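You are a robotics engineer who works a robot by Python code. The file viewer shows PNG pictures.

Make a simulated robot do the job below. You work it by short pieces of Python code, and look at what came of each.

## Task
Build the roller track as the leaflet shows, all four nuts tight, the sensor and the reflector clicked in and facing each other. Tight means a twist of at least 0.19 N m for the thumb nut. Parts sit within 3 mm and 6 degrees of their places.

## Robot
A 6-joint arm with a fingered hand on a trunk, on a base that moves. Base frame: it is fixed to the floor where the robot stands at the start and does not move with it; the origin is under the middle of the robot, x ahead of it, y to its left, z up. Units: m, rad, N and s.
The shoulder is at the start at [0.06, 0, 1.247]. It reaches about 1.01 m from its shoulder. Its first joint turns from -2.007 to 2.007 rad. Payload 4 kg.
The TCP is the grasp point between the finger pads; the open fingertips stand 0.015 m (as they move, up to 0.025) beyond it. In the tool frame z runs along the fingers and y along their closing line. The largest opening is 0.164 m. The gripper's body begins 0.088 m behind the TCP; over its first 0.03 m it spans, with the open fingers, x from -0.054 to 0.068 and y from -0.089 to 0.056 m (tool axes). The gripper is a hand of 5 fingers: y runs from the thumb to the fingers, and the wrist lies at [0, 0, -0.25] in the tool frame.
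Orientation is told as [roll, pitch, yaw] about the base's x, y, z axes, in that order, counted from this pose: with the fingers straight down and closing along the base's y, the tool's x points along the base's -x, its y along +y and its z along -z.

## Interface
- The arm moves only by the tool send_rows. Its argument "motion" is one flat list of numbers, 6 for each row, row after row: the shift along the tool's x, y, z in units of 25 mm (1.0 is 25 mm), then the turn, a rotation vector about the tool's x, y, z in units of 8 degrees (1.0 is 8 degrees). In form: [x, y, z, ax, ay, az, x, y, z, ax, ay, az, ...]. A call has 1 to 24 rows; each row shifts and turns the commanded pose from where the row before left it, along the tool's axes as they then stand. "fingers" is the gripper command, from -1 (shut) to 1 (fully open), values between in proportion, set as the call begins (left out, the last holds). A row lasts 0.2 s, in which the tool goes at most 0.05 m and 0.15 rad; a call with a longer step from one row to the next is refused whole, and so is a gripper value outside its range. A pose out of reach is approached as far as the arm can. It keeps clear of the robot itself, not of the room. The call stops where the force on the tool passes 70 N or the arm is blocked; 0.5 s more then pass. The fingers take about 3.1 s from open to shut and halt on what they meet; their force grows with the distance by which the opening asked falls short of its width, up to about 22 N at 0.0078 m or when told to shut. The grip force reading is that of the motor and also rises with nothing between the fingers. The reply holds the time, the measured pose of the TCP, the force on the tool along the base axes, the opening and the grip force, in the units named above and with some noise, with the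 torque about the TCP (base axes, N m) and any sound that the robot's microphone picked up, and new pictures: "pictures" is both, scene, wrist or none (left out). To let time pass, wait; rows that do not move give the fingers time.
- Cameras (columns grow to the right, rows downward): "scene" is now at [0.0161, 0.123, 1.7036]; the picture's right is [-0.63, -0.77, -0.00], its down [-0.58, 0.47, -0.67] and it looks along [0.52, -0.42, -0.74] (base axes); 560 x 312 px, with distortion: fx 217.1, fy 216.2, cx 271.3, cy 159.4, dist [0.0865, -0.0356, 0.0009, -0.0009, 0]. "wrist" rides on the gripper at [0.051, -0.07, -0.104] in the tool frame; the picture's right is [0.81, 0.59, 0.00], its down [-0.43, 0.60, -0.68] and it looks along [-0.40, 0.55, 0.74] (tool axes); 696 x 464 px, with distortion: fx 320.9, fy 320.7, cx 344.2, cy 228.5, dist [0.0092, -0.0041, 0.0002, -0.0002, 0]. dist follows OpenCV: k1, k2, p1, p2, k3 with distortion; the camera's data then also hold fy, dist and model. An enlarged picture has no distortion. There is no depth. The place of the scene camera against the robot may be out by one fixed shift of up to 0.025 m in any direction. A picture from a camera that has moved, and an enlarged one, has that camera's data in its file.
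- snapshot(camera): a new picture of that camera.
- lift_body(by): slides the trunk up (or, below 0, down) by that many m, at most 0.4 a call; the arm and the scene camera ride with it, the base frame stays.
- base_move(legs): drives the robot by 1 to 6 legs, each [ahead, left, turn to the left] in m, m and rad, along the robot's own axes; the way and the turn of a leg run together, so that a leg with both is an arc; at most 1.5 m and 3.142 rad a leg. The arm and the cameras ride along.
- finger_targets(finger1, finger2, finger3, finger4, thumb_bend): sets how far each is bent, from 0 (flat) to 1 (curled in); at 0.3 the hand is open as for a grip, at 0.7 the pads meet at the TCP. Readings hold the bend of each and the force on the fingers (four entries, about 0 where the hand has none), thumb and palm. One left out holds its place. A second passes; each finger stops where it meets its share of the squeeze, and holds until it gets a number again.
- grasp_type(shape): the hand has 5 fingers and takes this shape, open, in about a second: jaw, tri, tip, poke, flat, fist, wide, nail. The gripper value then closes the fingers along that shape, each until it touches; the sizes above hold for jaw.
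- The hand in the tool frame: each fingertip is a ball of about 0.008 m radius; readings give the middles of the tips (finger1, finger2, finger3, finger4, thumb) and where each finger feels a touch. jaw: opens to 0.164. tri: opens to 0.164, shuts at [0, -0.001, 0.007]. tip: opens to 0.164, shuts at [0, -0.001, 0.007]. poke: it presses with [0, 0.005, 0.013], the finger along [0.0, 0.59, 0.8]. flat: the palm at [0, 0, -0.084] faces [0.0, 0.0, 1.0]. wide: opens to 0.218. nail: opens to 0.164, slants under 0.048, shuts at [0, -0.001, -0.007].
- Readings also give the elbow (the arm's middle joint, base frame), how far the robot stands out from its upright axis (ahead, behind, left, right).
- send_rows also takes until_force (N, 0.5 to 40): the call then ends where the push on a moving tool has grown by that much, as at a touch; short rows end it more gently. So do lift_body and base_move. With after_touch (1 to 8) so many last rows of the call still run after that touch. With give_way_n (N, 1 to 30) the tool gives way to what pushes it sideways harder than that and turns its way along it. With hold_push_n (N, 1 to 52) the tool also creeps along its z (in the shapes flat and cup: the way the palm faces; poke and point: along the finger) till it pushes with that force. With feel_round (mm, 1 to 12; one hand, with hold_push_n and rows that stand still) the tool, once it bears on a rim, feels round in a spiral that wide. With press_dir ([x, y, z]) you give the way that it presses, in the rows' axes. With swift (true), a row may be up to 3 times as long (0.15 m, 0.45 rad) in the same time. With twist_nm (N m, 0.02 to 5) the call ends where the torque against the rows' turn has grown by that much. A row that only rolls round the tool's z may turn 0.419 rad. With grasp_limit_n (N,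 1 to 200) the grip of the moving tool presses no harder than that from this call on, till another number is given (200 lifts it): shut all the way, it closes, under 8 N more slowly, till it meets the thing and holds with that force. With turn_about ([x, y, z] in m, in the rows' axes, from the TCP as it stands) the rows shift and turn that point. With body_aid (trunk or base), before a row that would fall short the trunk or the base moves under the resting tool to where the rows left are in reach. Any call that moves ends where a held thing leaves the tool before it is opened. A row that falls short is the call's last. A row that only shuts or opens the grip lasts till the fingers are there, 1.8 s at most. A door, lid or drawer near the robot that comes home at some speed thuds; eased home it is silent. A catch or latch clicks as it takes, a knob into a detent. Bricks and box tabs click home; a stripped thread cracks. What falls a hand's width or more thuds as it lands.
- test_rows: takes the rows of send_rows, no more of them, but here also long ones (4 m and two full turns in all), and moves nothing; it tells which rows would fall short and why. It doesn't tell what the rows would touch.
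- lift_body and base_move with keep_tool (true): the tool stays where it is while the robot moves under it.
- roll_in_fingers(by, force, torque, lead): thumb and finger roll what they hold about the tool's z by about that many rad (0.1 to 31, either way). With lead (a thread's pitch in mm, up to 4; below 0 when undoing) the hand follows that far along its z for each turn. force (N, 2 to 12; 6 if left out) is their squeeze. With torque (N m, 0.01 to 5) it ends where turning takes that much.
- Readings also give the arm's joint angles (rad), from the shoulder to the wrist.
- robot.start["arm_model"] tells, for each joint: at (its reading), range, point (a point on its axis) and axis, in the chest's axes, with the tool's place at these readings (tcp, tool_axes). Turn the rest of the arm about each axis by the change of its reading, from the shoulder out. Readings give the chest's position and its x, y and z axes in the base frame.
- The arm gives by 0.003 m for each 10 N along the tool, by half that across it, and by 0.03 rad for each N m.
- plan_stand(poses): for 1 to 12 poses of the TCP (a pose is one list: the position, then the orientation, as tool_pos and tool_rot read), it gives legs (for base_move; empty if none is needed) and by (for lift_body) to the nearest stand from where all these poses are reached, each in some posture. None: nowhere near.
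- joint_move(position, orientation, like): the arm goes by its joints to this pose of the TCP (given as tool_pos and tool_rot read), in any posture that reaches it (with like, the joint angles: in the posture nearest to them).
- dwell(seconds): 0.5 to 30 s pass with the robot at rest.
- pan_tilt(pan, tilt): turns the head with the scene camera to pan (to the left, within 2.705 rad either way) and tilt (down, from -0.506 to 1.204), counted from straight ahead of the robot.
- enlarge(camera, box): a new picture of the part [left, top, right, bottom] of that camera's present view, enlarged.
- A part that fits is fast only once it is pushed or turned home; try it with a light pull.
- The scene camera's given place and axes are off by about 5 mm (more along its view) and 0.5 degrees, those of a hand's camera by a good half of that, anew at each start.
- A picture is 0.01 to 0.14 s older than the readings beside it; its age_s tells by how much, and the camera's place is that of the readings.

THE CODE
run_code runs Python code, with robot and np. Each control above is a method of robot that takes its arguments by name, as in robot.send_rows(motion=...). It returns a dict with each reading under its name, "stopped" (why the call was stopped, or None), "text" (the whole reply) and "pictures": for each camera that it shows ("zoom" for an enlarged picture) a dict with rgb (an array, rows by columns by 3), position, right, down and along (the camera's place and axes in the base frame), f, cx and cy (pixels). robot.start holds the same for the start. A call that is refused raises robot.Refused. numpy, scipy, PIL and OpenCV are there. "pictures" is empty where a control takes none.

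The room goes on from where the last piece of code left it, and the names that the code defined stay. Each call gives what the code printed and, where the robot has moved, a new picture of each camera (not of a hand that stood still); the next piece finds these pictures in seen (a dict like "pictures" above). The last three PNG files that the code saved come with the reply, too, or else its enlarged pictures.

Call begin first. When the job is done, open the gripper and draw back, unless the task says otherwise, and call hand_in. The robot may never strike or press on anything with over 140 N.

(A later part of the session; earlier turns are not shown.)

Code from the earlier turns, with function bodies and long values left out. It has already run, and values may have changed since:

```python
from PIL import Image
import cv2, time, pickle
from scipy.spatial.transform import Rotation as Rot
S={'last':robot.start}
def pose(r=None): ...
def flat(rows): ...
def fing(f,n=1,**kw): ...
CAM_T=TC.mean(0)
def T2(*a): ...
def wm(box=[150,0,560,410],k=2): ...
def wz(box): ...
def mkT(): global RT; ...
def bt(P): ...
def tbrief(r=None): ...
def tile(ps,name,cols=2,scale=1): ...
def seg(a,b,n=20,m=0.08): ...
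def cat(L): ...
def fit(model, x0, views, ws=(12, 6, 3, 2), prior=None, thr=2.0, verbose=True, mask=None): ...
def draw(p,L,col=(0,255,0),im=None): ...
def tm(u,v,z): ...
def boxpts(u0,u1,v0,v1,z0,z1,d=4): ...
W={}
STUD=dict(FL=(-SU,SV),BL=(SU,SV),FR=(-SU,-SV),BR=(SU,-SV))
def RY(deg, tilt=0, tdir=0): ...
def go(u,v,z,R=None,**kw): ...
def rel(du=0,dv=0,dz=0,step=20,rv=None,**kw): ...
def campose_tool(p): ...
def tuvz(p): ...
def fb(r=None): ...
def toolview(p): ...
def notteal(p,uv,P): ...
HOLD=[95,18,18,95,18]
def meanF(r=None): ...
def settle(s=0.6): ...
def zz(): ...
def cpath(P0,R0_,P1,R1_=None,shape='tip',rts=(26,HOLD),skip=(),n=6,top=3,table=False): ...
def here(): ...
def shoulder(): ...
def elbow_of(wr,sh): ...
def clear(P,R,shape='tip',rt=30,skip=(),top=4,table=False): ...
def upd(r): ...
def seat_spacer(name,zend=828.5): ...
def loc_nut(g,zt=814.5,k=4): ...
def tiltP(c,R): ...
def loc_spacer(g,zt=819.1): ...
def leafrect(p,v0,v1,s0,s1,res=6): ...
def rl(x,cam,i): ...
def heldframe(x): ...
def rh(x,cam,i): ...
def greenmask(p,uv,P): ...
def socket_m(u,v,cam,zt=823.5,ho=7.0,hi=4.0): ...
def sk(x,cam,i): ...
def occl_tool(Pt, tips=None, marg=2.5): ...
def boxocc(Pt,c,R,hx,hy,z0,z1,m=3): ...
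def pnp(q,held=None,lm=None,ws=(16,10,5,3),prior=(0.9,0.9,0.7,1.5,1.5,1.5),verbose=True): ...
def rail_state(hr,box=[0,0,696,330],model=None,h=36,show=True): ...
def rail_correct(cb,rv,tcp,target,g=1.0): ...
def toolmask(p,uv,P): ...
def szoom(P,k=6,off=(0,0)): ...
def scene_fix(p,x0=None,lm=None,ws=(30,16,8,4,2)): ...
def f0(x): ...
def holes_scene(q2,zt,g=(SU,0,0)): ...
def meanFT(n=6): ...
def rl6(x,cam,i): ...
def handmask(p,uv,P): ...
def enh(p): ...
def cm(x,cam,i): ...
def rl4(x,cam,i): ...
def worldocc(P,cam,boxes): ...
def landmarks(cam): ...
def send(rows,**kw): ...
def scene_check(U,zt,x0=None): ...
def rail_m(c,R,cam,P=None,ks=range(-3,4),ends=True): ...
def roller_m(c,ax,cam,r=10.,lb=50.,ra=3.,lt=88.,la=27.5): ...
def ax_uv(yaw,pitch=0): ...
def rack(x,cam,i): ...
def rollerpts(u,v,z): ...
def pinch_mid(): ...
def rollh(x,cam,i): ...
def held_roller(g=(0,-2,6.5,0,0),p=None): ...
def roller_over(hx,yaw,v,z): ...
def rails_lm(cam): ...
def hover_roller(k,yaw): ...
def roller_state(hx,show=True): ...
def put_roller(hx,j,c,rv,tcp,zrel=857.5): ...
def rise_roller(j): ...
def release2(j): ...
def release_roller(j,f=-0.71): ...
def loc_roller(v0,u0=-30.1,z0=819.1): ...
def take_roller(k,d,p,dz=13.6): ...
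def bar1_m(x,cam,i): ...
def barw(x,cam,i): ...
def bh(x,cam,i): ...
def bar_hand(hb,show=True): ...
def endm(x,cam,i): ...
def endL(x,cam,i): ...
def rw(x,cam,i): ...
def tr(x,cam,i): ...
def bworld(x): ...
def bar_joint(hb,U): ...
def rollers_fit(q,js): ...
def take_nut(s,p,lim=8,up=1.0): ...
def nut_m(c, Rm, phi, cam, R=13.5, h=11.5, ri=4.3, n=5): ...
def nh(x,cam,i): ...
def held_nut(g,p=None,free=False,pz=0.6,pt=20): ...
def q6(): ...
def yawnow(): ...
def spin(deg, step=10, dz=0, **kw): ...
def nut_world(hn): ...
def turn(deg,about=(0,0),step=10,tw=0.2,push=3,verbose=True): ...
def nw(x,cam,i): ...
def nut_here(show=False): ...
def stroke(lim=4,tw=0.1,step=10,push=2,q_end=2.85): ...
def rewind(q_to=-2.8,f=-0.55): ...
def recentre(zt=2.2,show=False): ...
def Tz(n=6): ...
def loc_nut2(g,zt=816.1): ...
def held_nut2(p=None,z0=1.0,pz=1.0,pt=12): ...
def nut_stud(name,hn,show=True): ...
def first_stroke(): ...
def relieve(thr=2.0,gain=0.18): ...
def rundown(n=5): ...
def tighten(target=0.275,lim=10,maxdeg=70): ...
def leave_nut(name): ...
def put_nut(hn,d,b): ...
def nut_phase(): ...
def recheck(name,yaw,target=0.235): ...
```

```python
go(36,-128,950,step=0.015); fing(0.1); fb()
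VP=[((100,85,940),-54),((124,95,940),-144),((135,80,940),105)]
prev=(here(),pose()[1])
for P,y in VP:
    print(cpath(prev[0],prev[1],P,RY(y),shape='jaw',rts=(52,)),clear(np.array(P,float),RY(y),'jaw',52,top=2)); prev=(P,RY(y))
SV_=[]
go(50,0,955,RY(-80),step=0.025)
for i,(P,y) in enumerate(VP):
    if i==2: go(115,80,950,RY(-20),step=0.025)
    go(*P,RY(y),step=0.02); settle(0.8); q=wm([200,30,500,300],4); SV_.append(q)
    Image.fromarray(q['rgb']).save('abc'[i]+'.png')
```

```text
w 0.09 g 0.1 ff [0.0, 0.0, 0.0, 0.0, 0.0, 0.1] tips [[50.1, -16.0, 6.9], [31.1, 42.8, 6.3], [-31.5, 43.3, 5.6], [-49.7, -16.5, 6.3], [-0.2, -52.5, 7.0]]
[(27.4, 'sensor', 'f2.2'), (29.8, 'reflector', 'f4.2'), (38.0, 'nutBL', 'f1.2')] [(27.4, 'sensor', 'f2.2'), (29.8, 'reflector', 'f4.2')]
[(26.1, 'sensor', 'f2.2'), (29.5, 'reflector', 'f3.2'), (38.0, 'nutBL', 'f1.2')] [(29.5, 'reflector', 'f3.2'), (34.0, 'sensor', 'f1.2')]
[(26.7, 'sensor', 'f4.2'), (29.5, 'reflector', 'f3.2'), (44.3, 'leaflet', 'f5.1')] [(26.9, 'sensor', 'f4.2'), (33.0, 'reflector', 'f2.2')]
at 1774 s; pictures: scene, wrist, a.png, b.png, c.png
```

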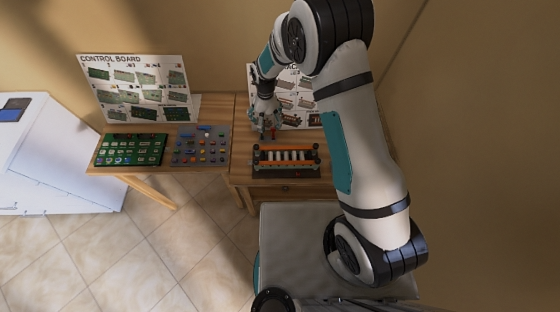

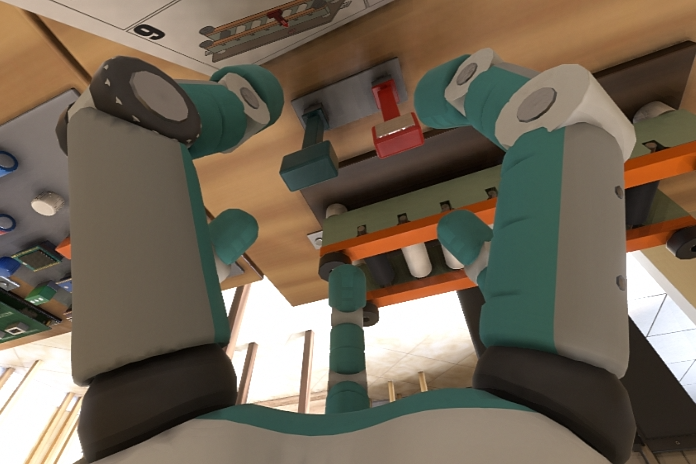

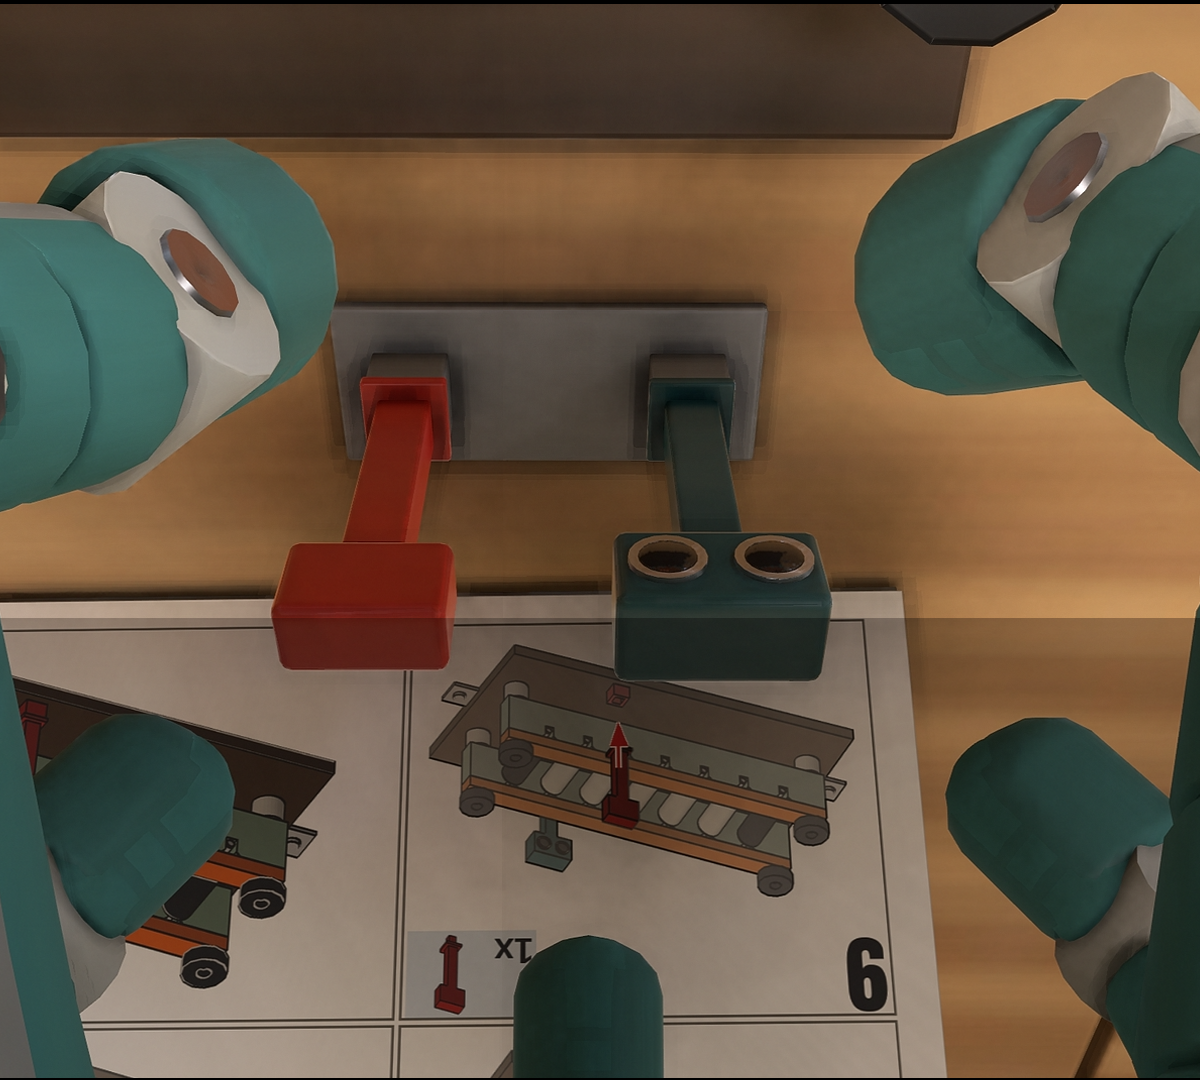

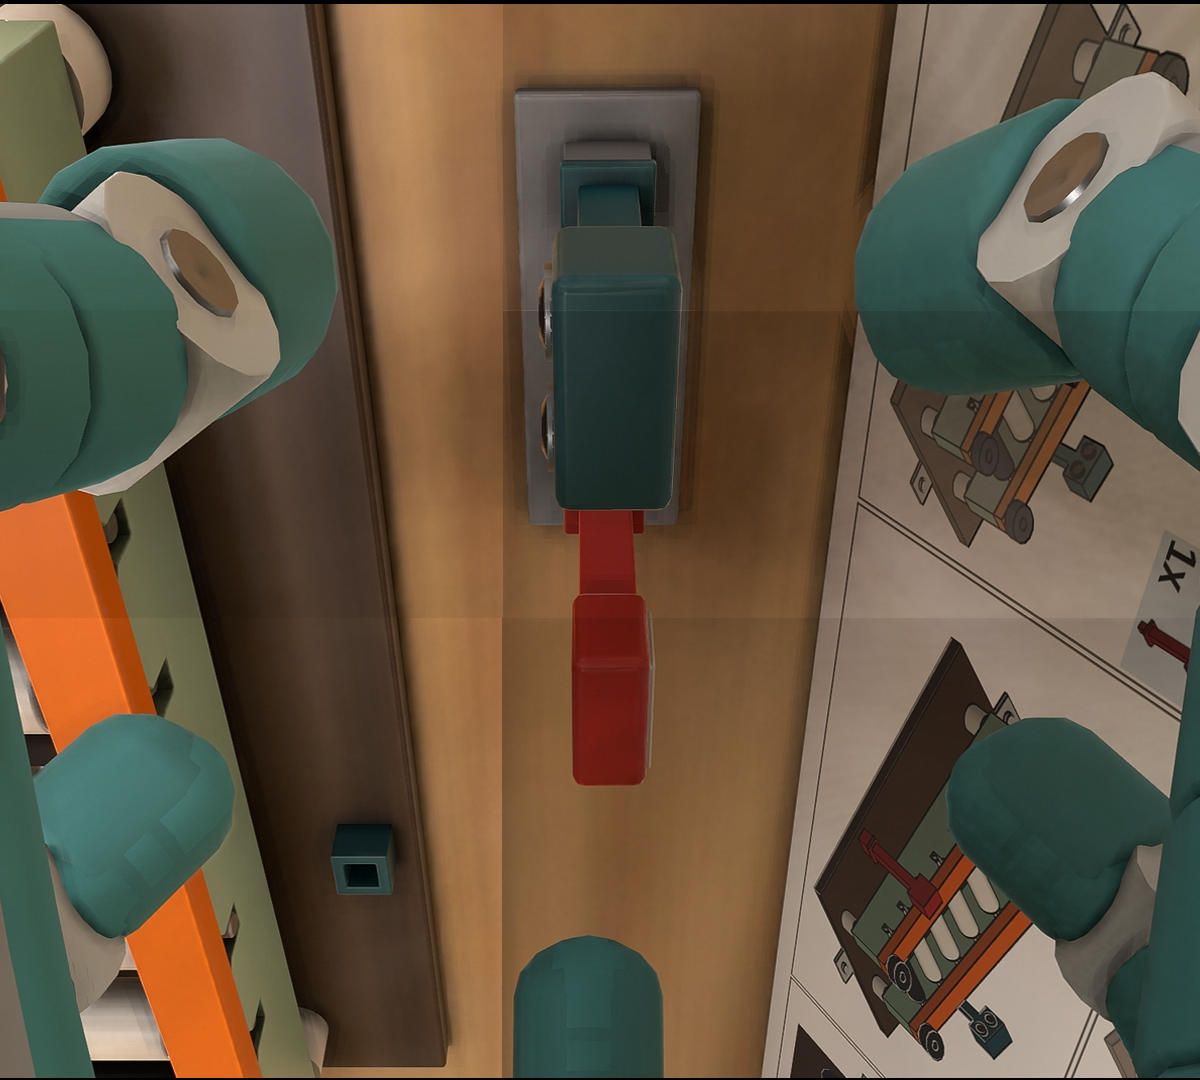

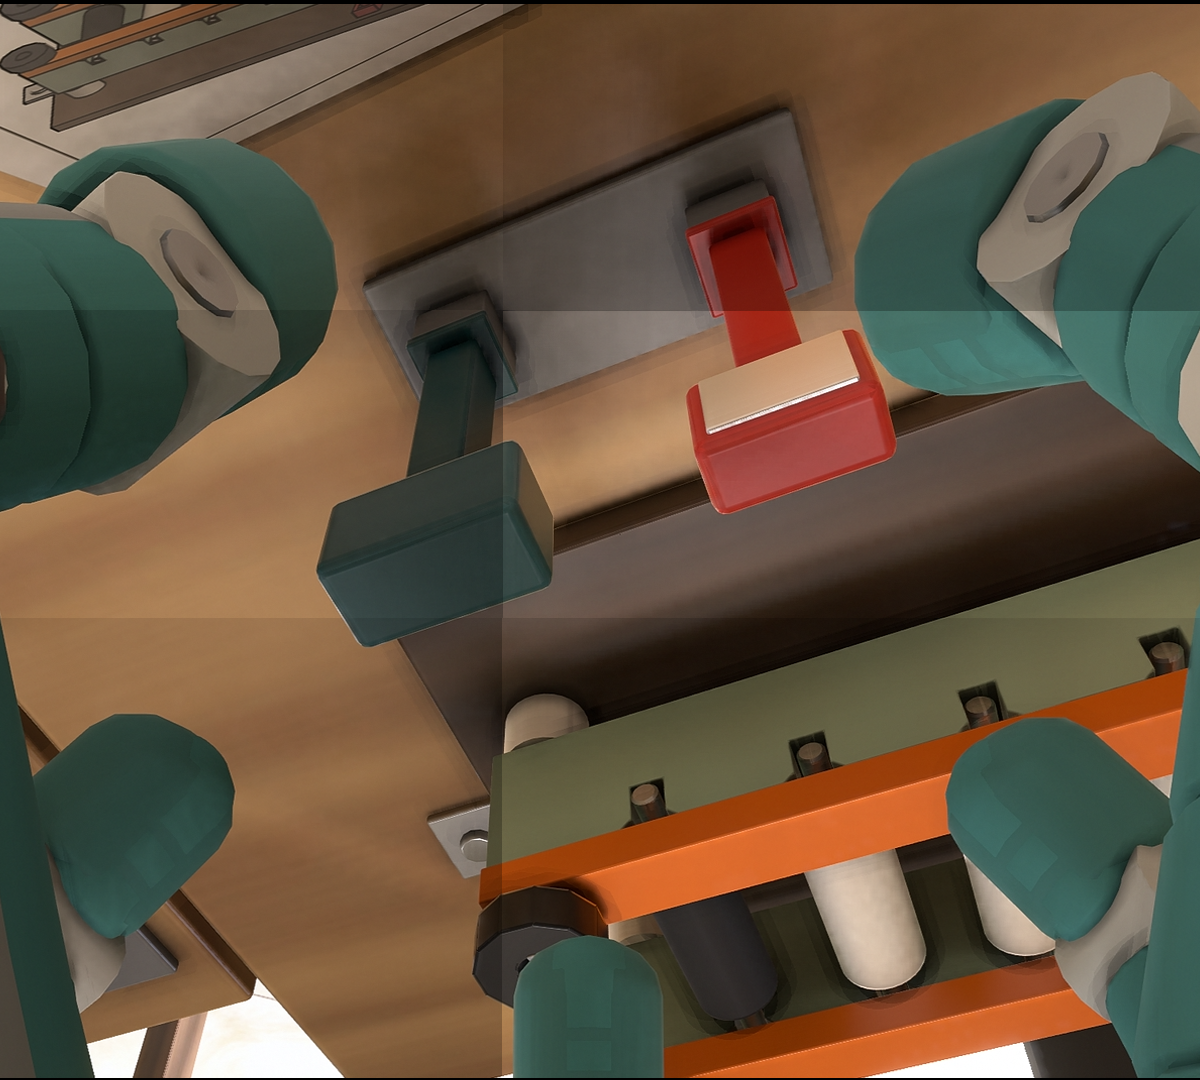

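```python
def rbox(c,R,half,r,cam,n=10,axes=(0,1,2),trim=0.12):
    # silhouette of a rounded box; c centre (m), half sizes and r in mm
    l=R.T@(cam-c)*1000; hi=np.array(half,float)-r; L=[]
    for a in axes:
        b,d=[k for k in range(3) if k!=a]
        for sb in(1,-1):
            for sd in(1,-1):
                e=np.zeros(3); e[b]=sb*hi[b]; e[d]=sd*hi[d]; w=l-e
                if (sb*w[b]>0)!=(sd*w[d]>0):
                    nn=np.zeros(3); nn[b]=-w[d]; nn[d]=w[b]; nn/=np.linalg.norm(nn)
                    if nn[b]*sb+nn[d]*sd<0: nn=-nn
                    p0=e+r*nn; p1=p0.copy(); p0[a]=-hi[a]; p1[a]=hi[a]
                    L.append(seg(c+R@p0/1000,c+R@p1/1000,n,trim))
    return L
def fitv(model,x0,views,**kw):
    # keeps the set of silhouette edges fixed while differentiating: the model must return the same count
    return fit(model,x0,views,**kw)
def post_m(c,R,cam,P,parts=('head','post','collar'),cam0=None):
    # c: centre of the head's top; R: x across (u), y along the head, z up
    f=lambda z: c+R[:,2]*z/1000; L=[]
    if 'head' in parts: L+=rbox(f(-P['hh']/2),R,(P['hd']/2,P['hw']/2,P['hh']/2),P.get('r',2.0),cam,14)
    if 'post' in parts: L+=rbox(f(-(P['hh']+P['zc'])/2),R,(P['pw']/2,P['pw']/2,(P['zc']-P['hh'])/2),0.8,cam,24,axes=(2,),trim=0.03)
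    if 'collar' in parts: L+=rbox(f(-P['zc']-P['ch']/2),R,(P['cw']/2,P['cw']/2,P['ch']/2),0.4,cam,8,axes=(0,1))
    if 'peg' in parts: L+=rbox(f(-P['zc']-P['ch']-P['pl']/2),R,(P['gw']/2,P['gw']/2,P['pl']/2),0.3,cam,8)
    return L
def tri(pts):
    A=np.zeros((3,3)); b=np.zeros(3)
    for q,(x,y) in pts:
        d=np.array(q['along'])+np.array(q['right'])*(x-q['cx'])/q['f']+np.array(q['down'])*(y-q['cy'])/q['f']; d/=np.linalg.norm(d)
        M=np.eye(3)-np.outer(d,d); A+=M; b+=M@np.array(q['position'])
    return bt(np.linalg.solve(A,b))*1000
A_,B_,C_=SV_
print('sensor collar corner -u,+v',tri([(A_,(735,380)),(B_,(561,160))]))
print('sensor collar corner +u,+v',tri([(B_,(656,160)),(C_,(408,345))]))
print('sensor collar corner +u,-v',tri([(A_,(648,460)),(C_,(487,312))]))
print('refl collar +u,+v',tri([(A_,(451,460)),(C_,(687,228))]))
print('refl collar -u,-v',tri([(A_,(361,378)),(C_,(797,287))]))
print('sensor top +u,+v',tri([(A_,(820,678)),(B_,(680,282)),(C_,(319,572))]))
print('sensor top -u,-v',tri([(A_,(614,608)),(B_,(558,506)),(C_,(550,584))]))
print('refl top +u,+v',tri([(A_,(447,667)),(B_,(648,662)),(C_,(697,450))]))
print('refl top -u,-v',tri([(A_,(274,612)),(B_,(575,782)),(C_,(893,456))]))
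```

```text
sensor collar corner -u,+v [120.3409 114.706  816.3507]
sensor collar corner +u,+v [135.583  114.3767 819.4653]
sensor collar corner +u,-v [134.862   98.3089 819.4802]
refl collar +u,+v [135.3719  59.6996 818.964 ]
refl collar -u,-v [118.4358  44.1751 819.35  ]
sensor top +u,+v [134.722  122.0576 890.9439]
sensor top -u,-v [120.4593  90.8476 891.5915]
refl top +u,+v [132.8468  64.5718 891.0453]
refl top -u,-v [122.0967  39.9137 891.3588]
at 1774 s; pictures: none, as the robot has not moved
```

```python
keys=['hw','hd','hh','pw','cw','zc']
def fit_post(views,g,P0,mask=None):
    nv=len(views)
    def mk(x):
        P=dict(P0); P.update(dict(zip(keys,x[4:10]))); return P
    def m(x,cam,i):
        o=x[10+3*i:13+3*i]; c=tm(x[0]+o[0],x[1]+o[1],x[2]+o[2]); R=RT@Rot.from_rotvec([0,0,x[3]/1000]).as_matrix()
        return post_m(c,R,cam,mk(x))
    x0=list(g)+[P0[k] for k in keys]+[0]*(3*nv)
    # silhouette sets may flip while differentiating: freeze them by rounding the pose used for the choice
    x=fit(m,x0,views,ws=(20,12,8,4,2),prior=[2,2,2,20,2,2,3,1,1,2]+[0.7]*(3*nv),thr=1.0,mask=mask)
    return x,mk(x),[draw(v,m(x,v['position'],i)) for i,v in enumerate(views)]
PS0=dict(hw=33,hd=17,hh=20,pw=10,cw=16,zc=73,ch=2,pl=10,gw=7.6,r=2)
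PR0=dict(hw=27,hd=12,hh=20,pw=10,cw=16,zc=73,ch=2,pl=10,gw=7.6,r=2)
xs,PS,ims=fit_post(SV_,(127.3,106.4,892.2,0),PS0)
xr,PR,imr=fit_post(SV_,(127.2,52,892.2,0),PR0)
print(PS,PR)
ims=[np.where((b!=v['rgb']).any(2,keepdims=True),b,a) for a,b,v in zip(ims,imr,SV_)]
Image.fromarray(np.hstack([ims[0][280:720,250:860],ims[2][170:610,300:910]])).resize((1586,572)).save('a.png'); Image.fromarray(ims[1][100:820,450:760]).save('b.png')
```

```text
fit [127.43 106.53 891.87   1.08  32.27  15.71  20.21   9.93  16.08  72.77  -0.27   0.15  -0.24   0.96   0.21  -0.08  -0.67  -0.34   0.28] sd [0.41 0.4  0.71 4.51 0.14 0.11 0.22 0.08 0.15 0.38 0.57 0.41 0.48 0.41 0.5  0.49 0.55 0.46 0.48] inl 361 / 492 med 0.27
fit [127.44  52.1  891.97   1.66  26.12  11.69  20.13   9.87  16.05  72.76  -0.19   0.2   -0.39   0.87   0.25   0.09  -0.65  -0.43   0.27] sd [0.41 0.45 0.71 5.47 0.12 0.11 0.21 0.08 0.16 0.38 0.57 0.42 0.5  0.41 0.54 0.53 0.55 0.45 0.51] inl 376 / 492 med 0.25
{'hw': np.float64(32.2658793264518), 'hd': np.float64(15.708503517682473), 'hh': np.float64(20.21142548143315), 'pw': np.float64(9.926921808040122), 'cw': np.float64(16.077468021357195), 'zc': np.float64(72.76549618934347), 'ch': 2, 'pl': 10, 'gw': 7.6, 'r': 2} {'hw': np.float64(26.123079267736205), 'hd': np.float64(11.685904804296028), 'hh': np.float64(20.13227253831145), 'pw': np.float64(9.867577614255497), 'cw': np.float64(16.051480670162544), 'zc': np.float64(72.7560073787535), 'ch': 2, 'pl': 10, 'gw': 7.6, 'r': 2}
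at 1774 s; pictures: a.png, b.png
```

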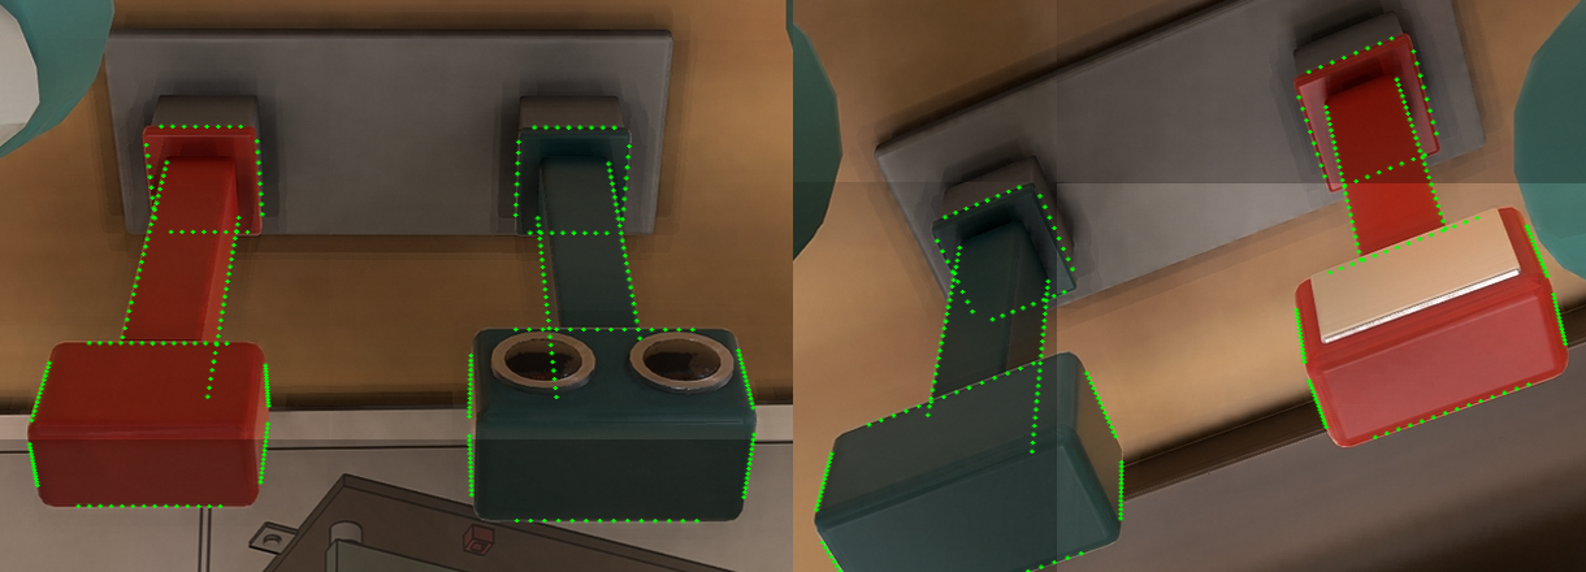

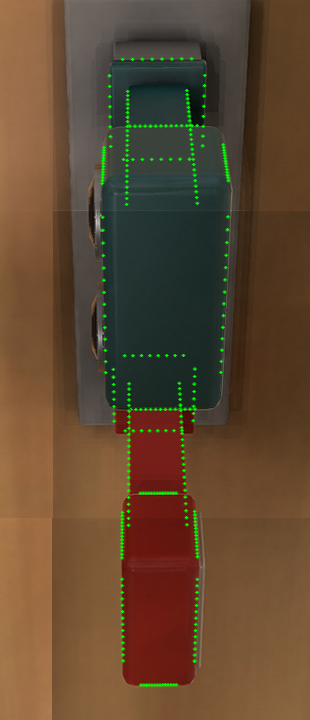

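```python
PS=dict(hw=32.2,hd=15.9,hh=20.1,pw=10,cw=16,zc=72.8,ch=2,pl=11,gw=7.6,r=2)
PR=dict(PS); PR.update(hw=26.1,hd=11.9)
def postpts(u,v,zt,P): return np.vstack([boxpts(u-P['hd']/2,u+P['hd']/2,v-P['hw']/2,v+P['hw']/2,zt-20,zt,2),boxpts(u-5,u+5,v-5,v+5,zt-73,zt-20,4)])
W['sensor']=postpts(127.4,106.5,892,PS); W['reflector']=postpts(127.4,52.1,892,PR)
for y in(-90,90,-180,0):
    print(y,'pick',clear(np.array([127.4,106.5,892.]),RY(y),'jaw',29,skip=('sensor',),top=2),'place',clear(np.array([67.25,-51.3,899.]),RY(y),'jaw',29,top=2))
    print(y,'pick tip',clear(np.array([127.4,106.5,892.]),RY(y),'tip',24,skip=('sensor',),top=2),'place',clear(np.array([67.25,-51.3,899.]),RY(y),'tip',HOLD,top=2))
print(HOLD)
```

```text
-90 pick [(1.5, 'reflector', 'f4.2'), (34.7, 'nutBL', 'f5.1')] place [(9.1, 'bar1', 'f5.2'), (20.5, 'railB', 'f5.2')]
-90 pick tip [(21.0, 'reflector', 'f3.2'), (38.2, 'nutBL', 'f5.1')] place [(-3.9, 'nutBR', 'f4.2'), (3.7, 'studBR', 'f4.2')]
90 pick [(1.5, 'reflector', 'f1.2'), (37.8, 'nutBL', 'f3.1')] place [(9.0, 'bar1', 'f3.2'), (20.5, 'railB', 'f2.2')]
90 pick tip [(21.0, 'reflector', 'f2.2'), (41.0, 'nutBL', 'f3.1')] place [(11.0, 'bar1', 'f2.2'), (15.8, 'reflector', 'f4.2')]
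-180 pick [(10.9, 'reflector', 'f3.2'), (33.0, 'nutBL', 'f4.1')] place [(9.0, 'bar1', 'f4.2'), (20.5, 'railB', 'f4.2')]
-180 pick tip [(-8.2, 'leaflet', 'f1.2'), (7.3, 'nutBL', 'f4.2')] place [(9.7, 'bar2', 'f4.2'), (13.0, 'bar1', 'f3.2')]
0 pick [(-1.1, 'reflector', 'f5.2'), (42.1, 'nutBL', 'f1.1')] place [(9.1, 'bar1', 'f1.2'), (20.5, 'railB', 'f1.2')]
0 pick tip [(-5.9, 'leaflet', 'f4.2'), (3.3, 'reflector', 'f5.2')] place [(9.7, 'bar2', 'f1.2'), (13.1, 'bar1', 'f2.2')]
[95, 18, 18, 95, 18]
at 1774 s; pictures: none, as the robot has not moved
```

```python
R=RY(-90)
go(115,90,950,RY(0),step=0.02); fing(-0.5); go(127.4,106.5,945,R,step=0.02); go(127.4,106.5,918,R,step=0.008); settle(0.8); fb()
def wmask(p,uv,P):
    t,R_=campose_tool(p); return ~occl_tool((P-t)@R_*1000)
def selfocc(L,c,R_,cam,P):
    # drop post and collar points that the head hides
    Pp,T=cat(L); o=R_.T@(cam-c)*1000; d=(Pp-cam)@R_*1000
    lo=np.array([-P['hd']/2,-P['hw']/2,-P['hh']])-0.8; hi=np.array([P['hd']/2,P['hw']/2,0])+0.8
    with np.errstate(divide='ignore',invalid='ignore'): t0=(lo-o)/d; t1=(hi-o)/d
    return (np.minimum(t0,t1).max(1)<np.maximum(t0,t1).min(1))&(((Pp-c)@R_*1000)[:,2]<-P['hh']-0.5)
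def loc_post(g,P,box=[250,40,450,260]):
    q=wm(box,5)
    def fr(x): return tm(*x[:3]),RT@Rot.from_rotvec([0,0,x[3]/1000]).as_matrix()
    m=lambda x,cam,i: post_m(*fr(x),cam,P)
    def mk(p,uv,Pp): return wmask(p,uv,Pp)&~selfocc([(Pp,Pp)],*fr([*g,0]),p['position'],P)
    x=fit(m,[*g,0],[q],ws=(16,10,6,3,2),prior=(3,3,0.8,15),mask=mk,thr=1.0); print(' tcp',np.round(tuvz(q),2))
    return x,q,draw(q,m(x,q['position'],0))
x,q,im=loc_post((127.4,106.5,892),PS); Image.fromarray(im).save('a.png')
```

```text
w 0.0408 g 0.1 ff [0.0, 0.0, 0.1, 0.0, 0.1, 0.0] tips [[26.7, -8.2, 6.3], [15.6, 23.2, 6.0], [-15.9, 23.3, 5.4], [-26.9, -8.0, 6.2], [0.4, -29.0, 6.7]]
fit [129.02 105.31 891.6   -0.42] sd [0.17 0.16 0.36 7.92] inl 63 / 164 med 0.27
 tcp [128.14 106.65 918.39]
at 1785 s; pictures: scene, wrist, a.png
```

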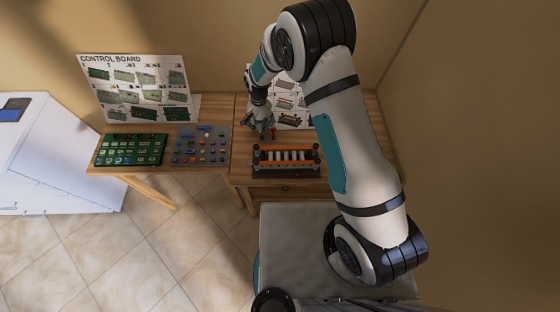

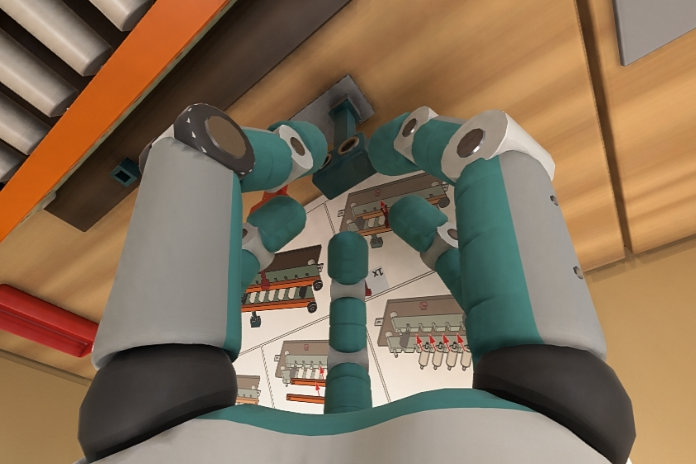

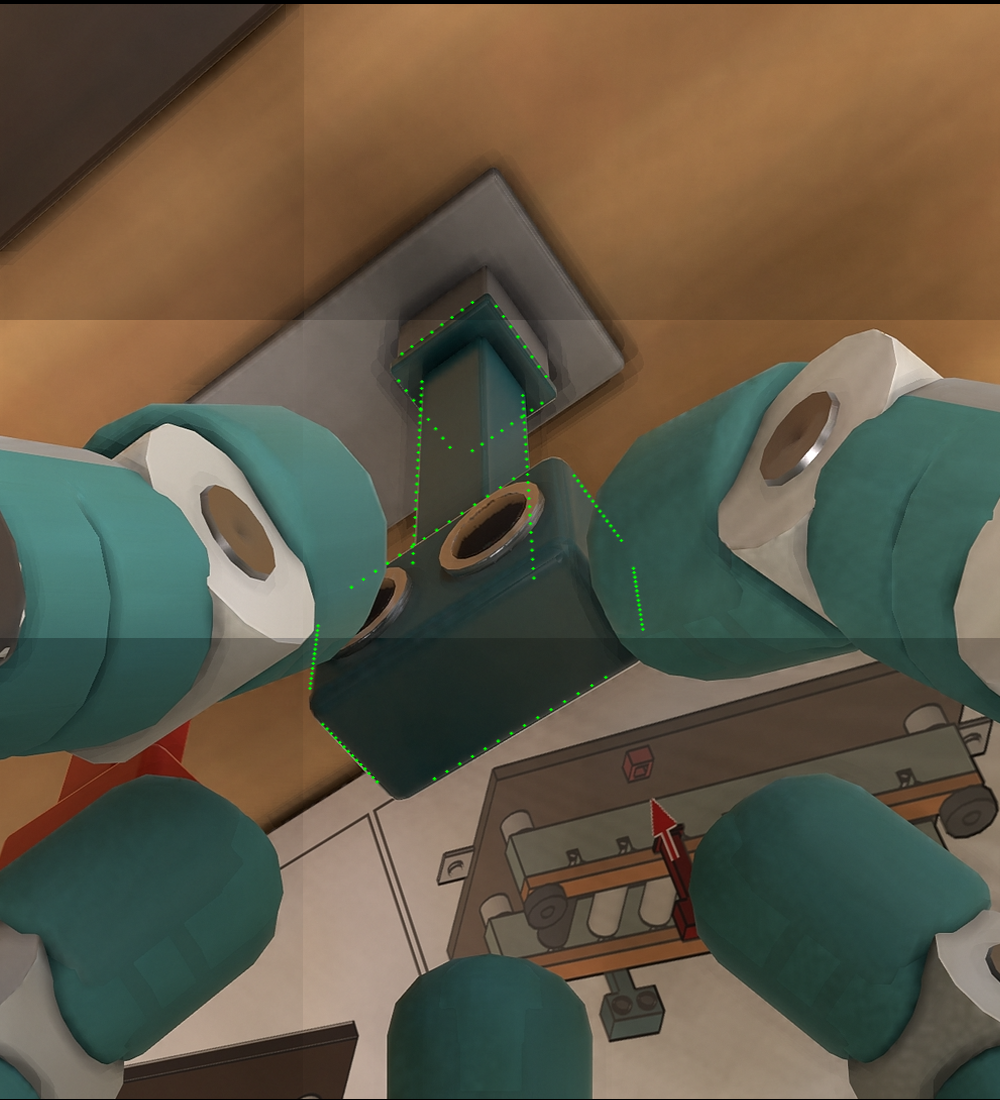

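```python
rel(2.2,-1.2,900-915+0,step=5); 
r=rel(0,0,891-zz(),step=2,until_force=2); tbrief(); settle(0.6); fb(); print(meanF())
x,q,im=loc_post((127.8,106.2,892),PS,box=[250,60,450,280]); Image.fromarray(im).save('a.png')
```

```text
t 1787.8 uvz [129.5 107.  890.6] rot [-0.002, 0.003, -1.742] F [0.8, 0.4, -0.2] T [-0.04, -0.01, -0.03] w 0.0408 g 0.1
w 0.0408 g 0.0 ff [0.0, 0.1, 0.0, 0.0, 0.0, 0.0] tips [[26.7, -8.2, 6.3], [15.6, 23.2, 6.0], [-15.9, 23.3, 5.4], [-26.9, -8.0, 6.2], [0.4, -29.0, 6.7]]
[ 0.1434  0.1671 -0.65  ]
fit [128.04 107.49 891.66  -6.27] sd [0.13 0.13 0.23 6.09] inl 69 / 164 med 0.41
 tcp [129.54 105.81 889.85]
at 1788 s; pictures: scene, wrist, a.png
```

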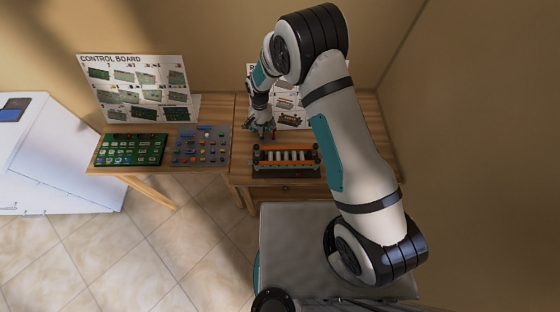

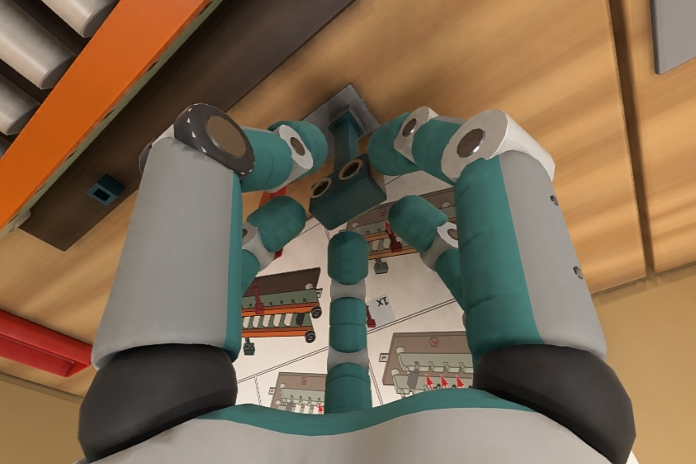

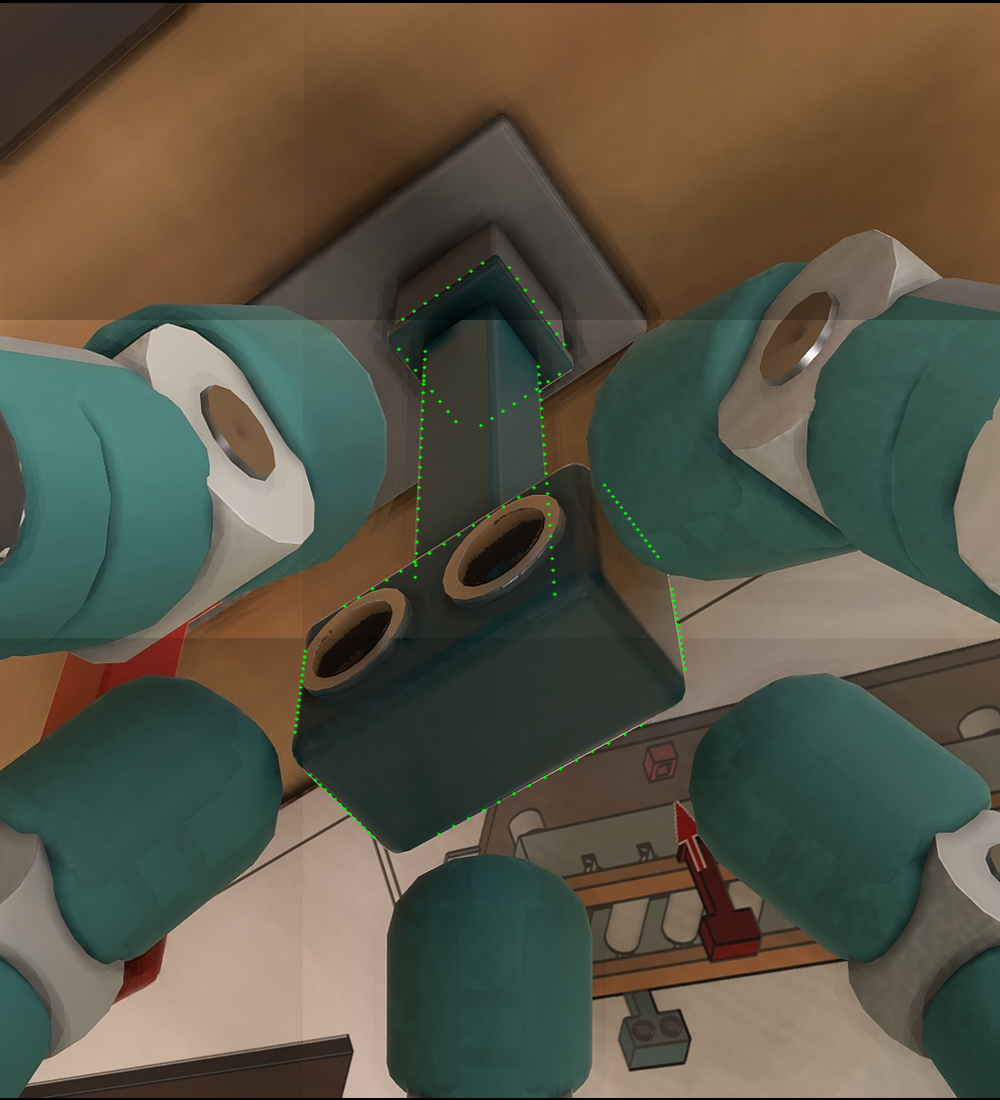

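```python
rel(0,1.4,0.3,step=1); settle(0.5)
fing(-1,grasp_limit_n=10); send([[0]*6]*3); fb(); print(meanFT(3))
def hp_fr(x): return np.array(x[:3])/1000, Rot.from_rotvec(np.array(x[3:6])/1000).as_matrix()@np.array([[0,1.,0],[1,0,0],[0,0,-1]])
def held_post(g,P,q=None,parts=('head','post','collar'),prior=(2,2,1,30,30,30),box=[250,50,450,270],ws=(14,8,5,3,2)):
    q=q or wm(box,5); qt=toolview(q)
    m=lambda x,cam,i: post_m(*hp_fr(x),cam,P,parts)
    def mk(p,uv,Pp): return ~occl_tool(Pp*1000,marg=1.0)&~selfocc([(Pp,Pp)],*hp_fr(g),CAM_T,P)
    x=fit(m,g,[qt],ws=ws,prior=prior,mask=mk,thr=1.0)
    return x,q,draw(qt,m(x,qt['position'],0))
hs,q,im=held_post([0.3,-1.5,-1.5,0,0,0],PS); Image.fromarray(im).save('a.png')
```

```text
w 0.0172 g 10.1 ff [7.6, 8.5, 7.1, 8.3, 12.4, 0.1] tips [[20.3, -5.8, 6.3], [7.9, 13.1, 5.3], [-8.0, 12.3, 6.6], [-22.8, -5.8, 6.4], [0.6, -13.9, 7.4]]
(array([-0.2627,  0.032 , -0.0067]), array([-0.0137,  0.001 , -0.0133]))
fit [-0.16 -0.04 -2.03  9.43 -7.57 -8.02] sd [ 0.53  0.58  0.74  4.56  5.24 12.78] inl 46 / 164 med 0.2
at 1793 s; pictures: scene, wrist, a.png
```

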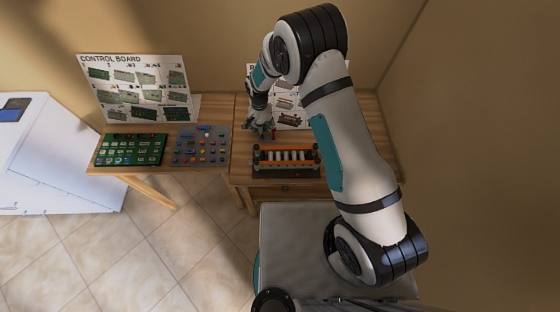

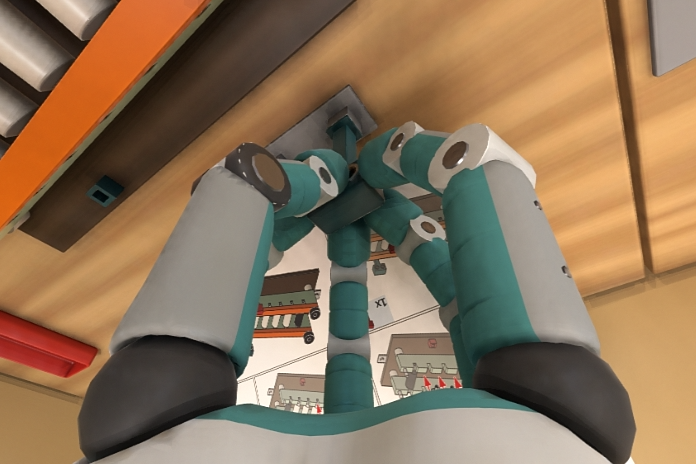

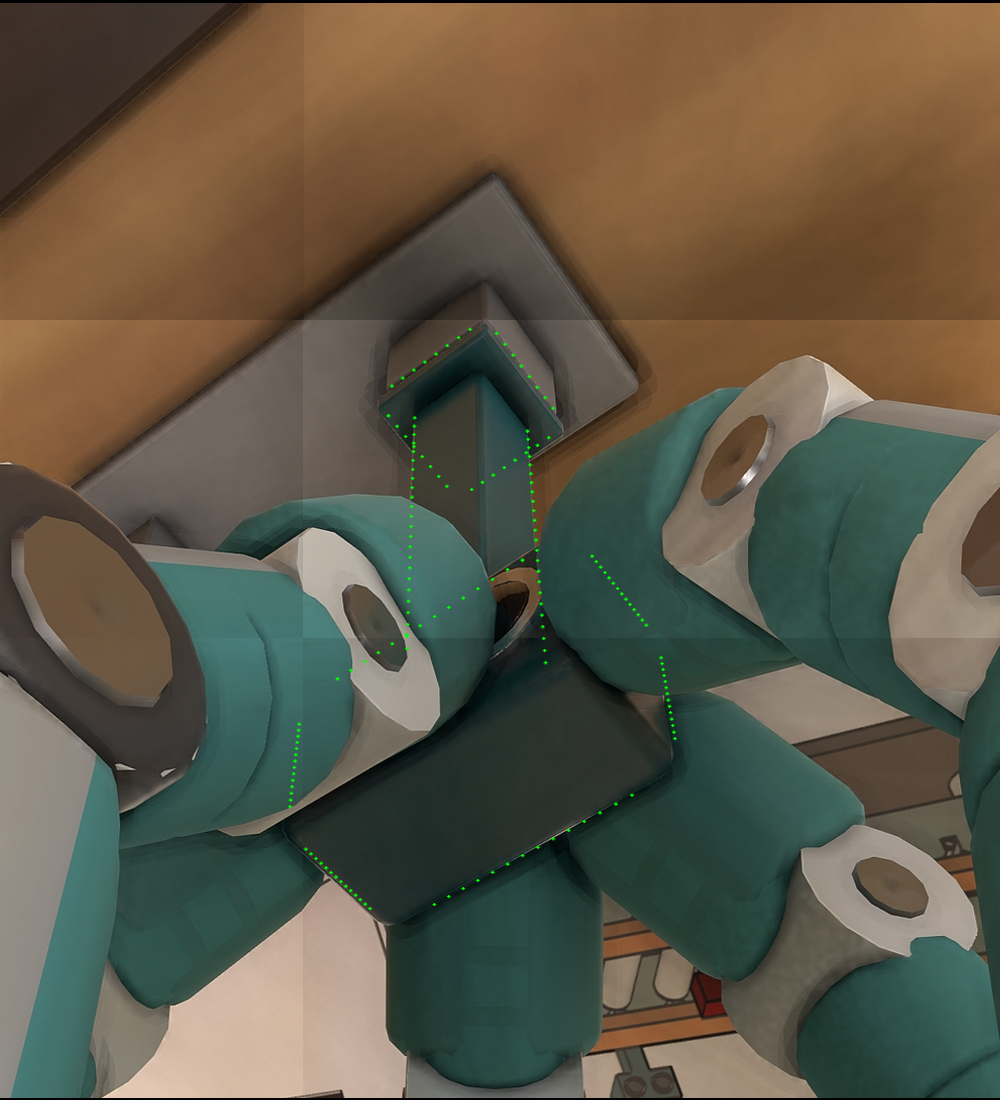

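```python
r=rel(0,0,16,step=2,until_force=5); tbrief(); print(r['text'].split('time_s')[0]); settle(0.6); print(meanF()); fb()
if not r['stopped']:
    rel(0,0,20,step=5); settle(0.6); print(meanF())
hs,q,im=held_post(hs,PS); Image.fromarray(im).save('a.png')
p=szoom([127,90,870]); Image.fromarray(cv2.resize(p['rgb'],None,fx=2.4,fy=2.4,interpolation=cv2.INTER_CUBIC)).save('b.png')
```

```text
t 1795.6 uvz [129.3 107.6 905.6] rot [-0.002, 0.003, -1.742] F [-1.1, -0.8, -0.3] T [0.0, -0.02, 0.02] w 0.0171 g 9.6

[-0.0913  0.1161 -0.65  ]
w 0.0171 g 10.4 ff [8.5, 8.5, 7.5, 8.9, 13.4, 0.1] tips [[20.3, -6.1, 5.2], [9.0, 11.6, 5.5], [-8.6, 13.3, 6.3], [-21.9, -6.9, 6.5], [0.6, -13.9, 7.4]]
[ 0.0163  0.0231 -0.15  ]
fit [ -0.13  -0.25  -1.91  -0.29 -11.93  -0.76] sd [0.53 0.58 0.75 4.48 5.08 8.96] inl 54 / 164 med 0.13
at 1798 s; pictures: scene, wrist, a.png, b.png
```

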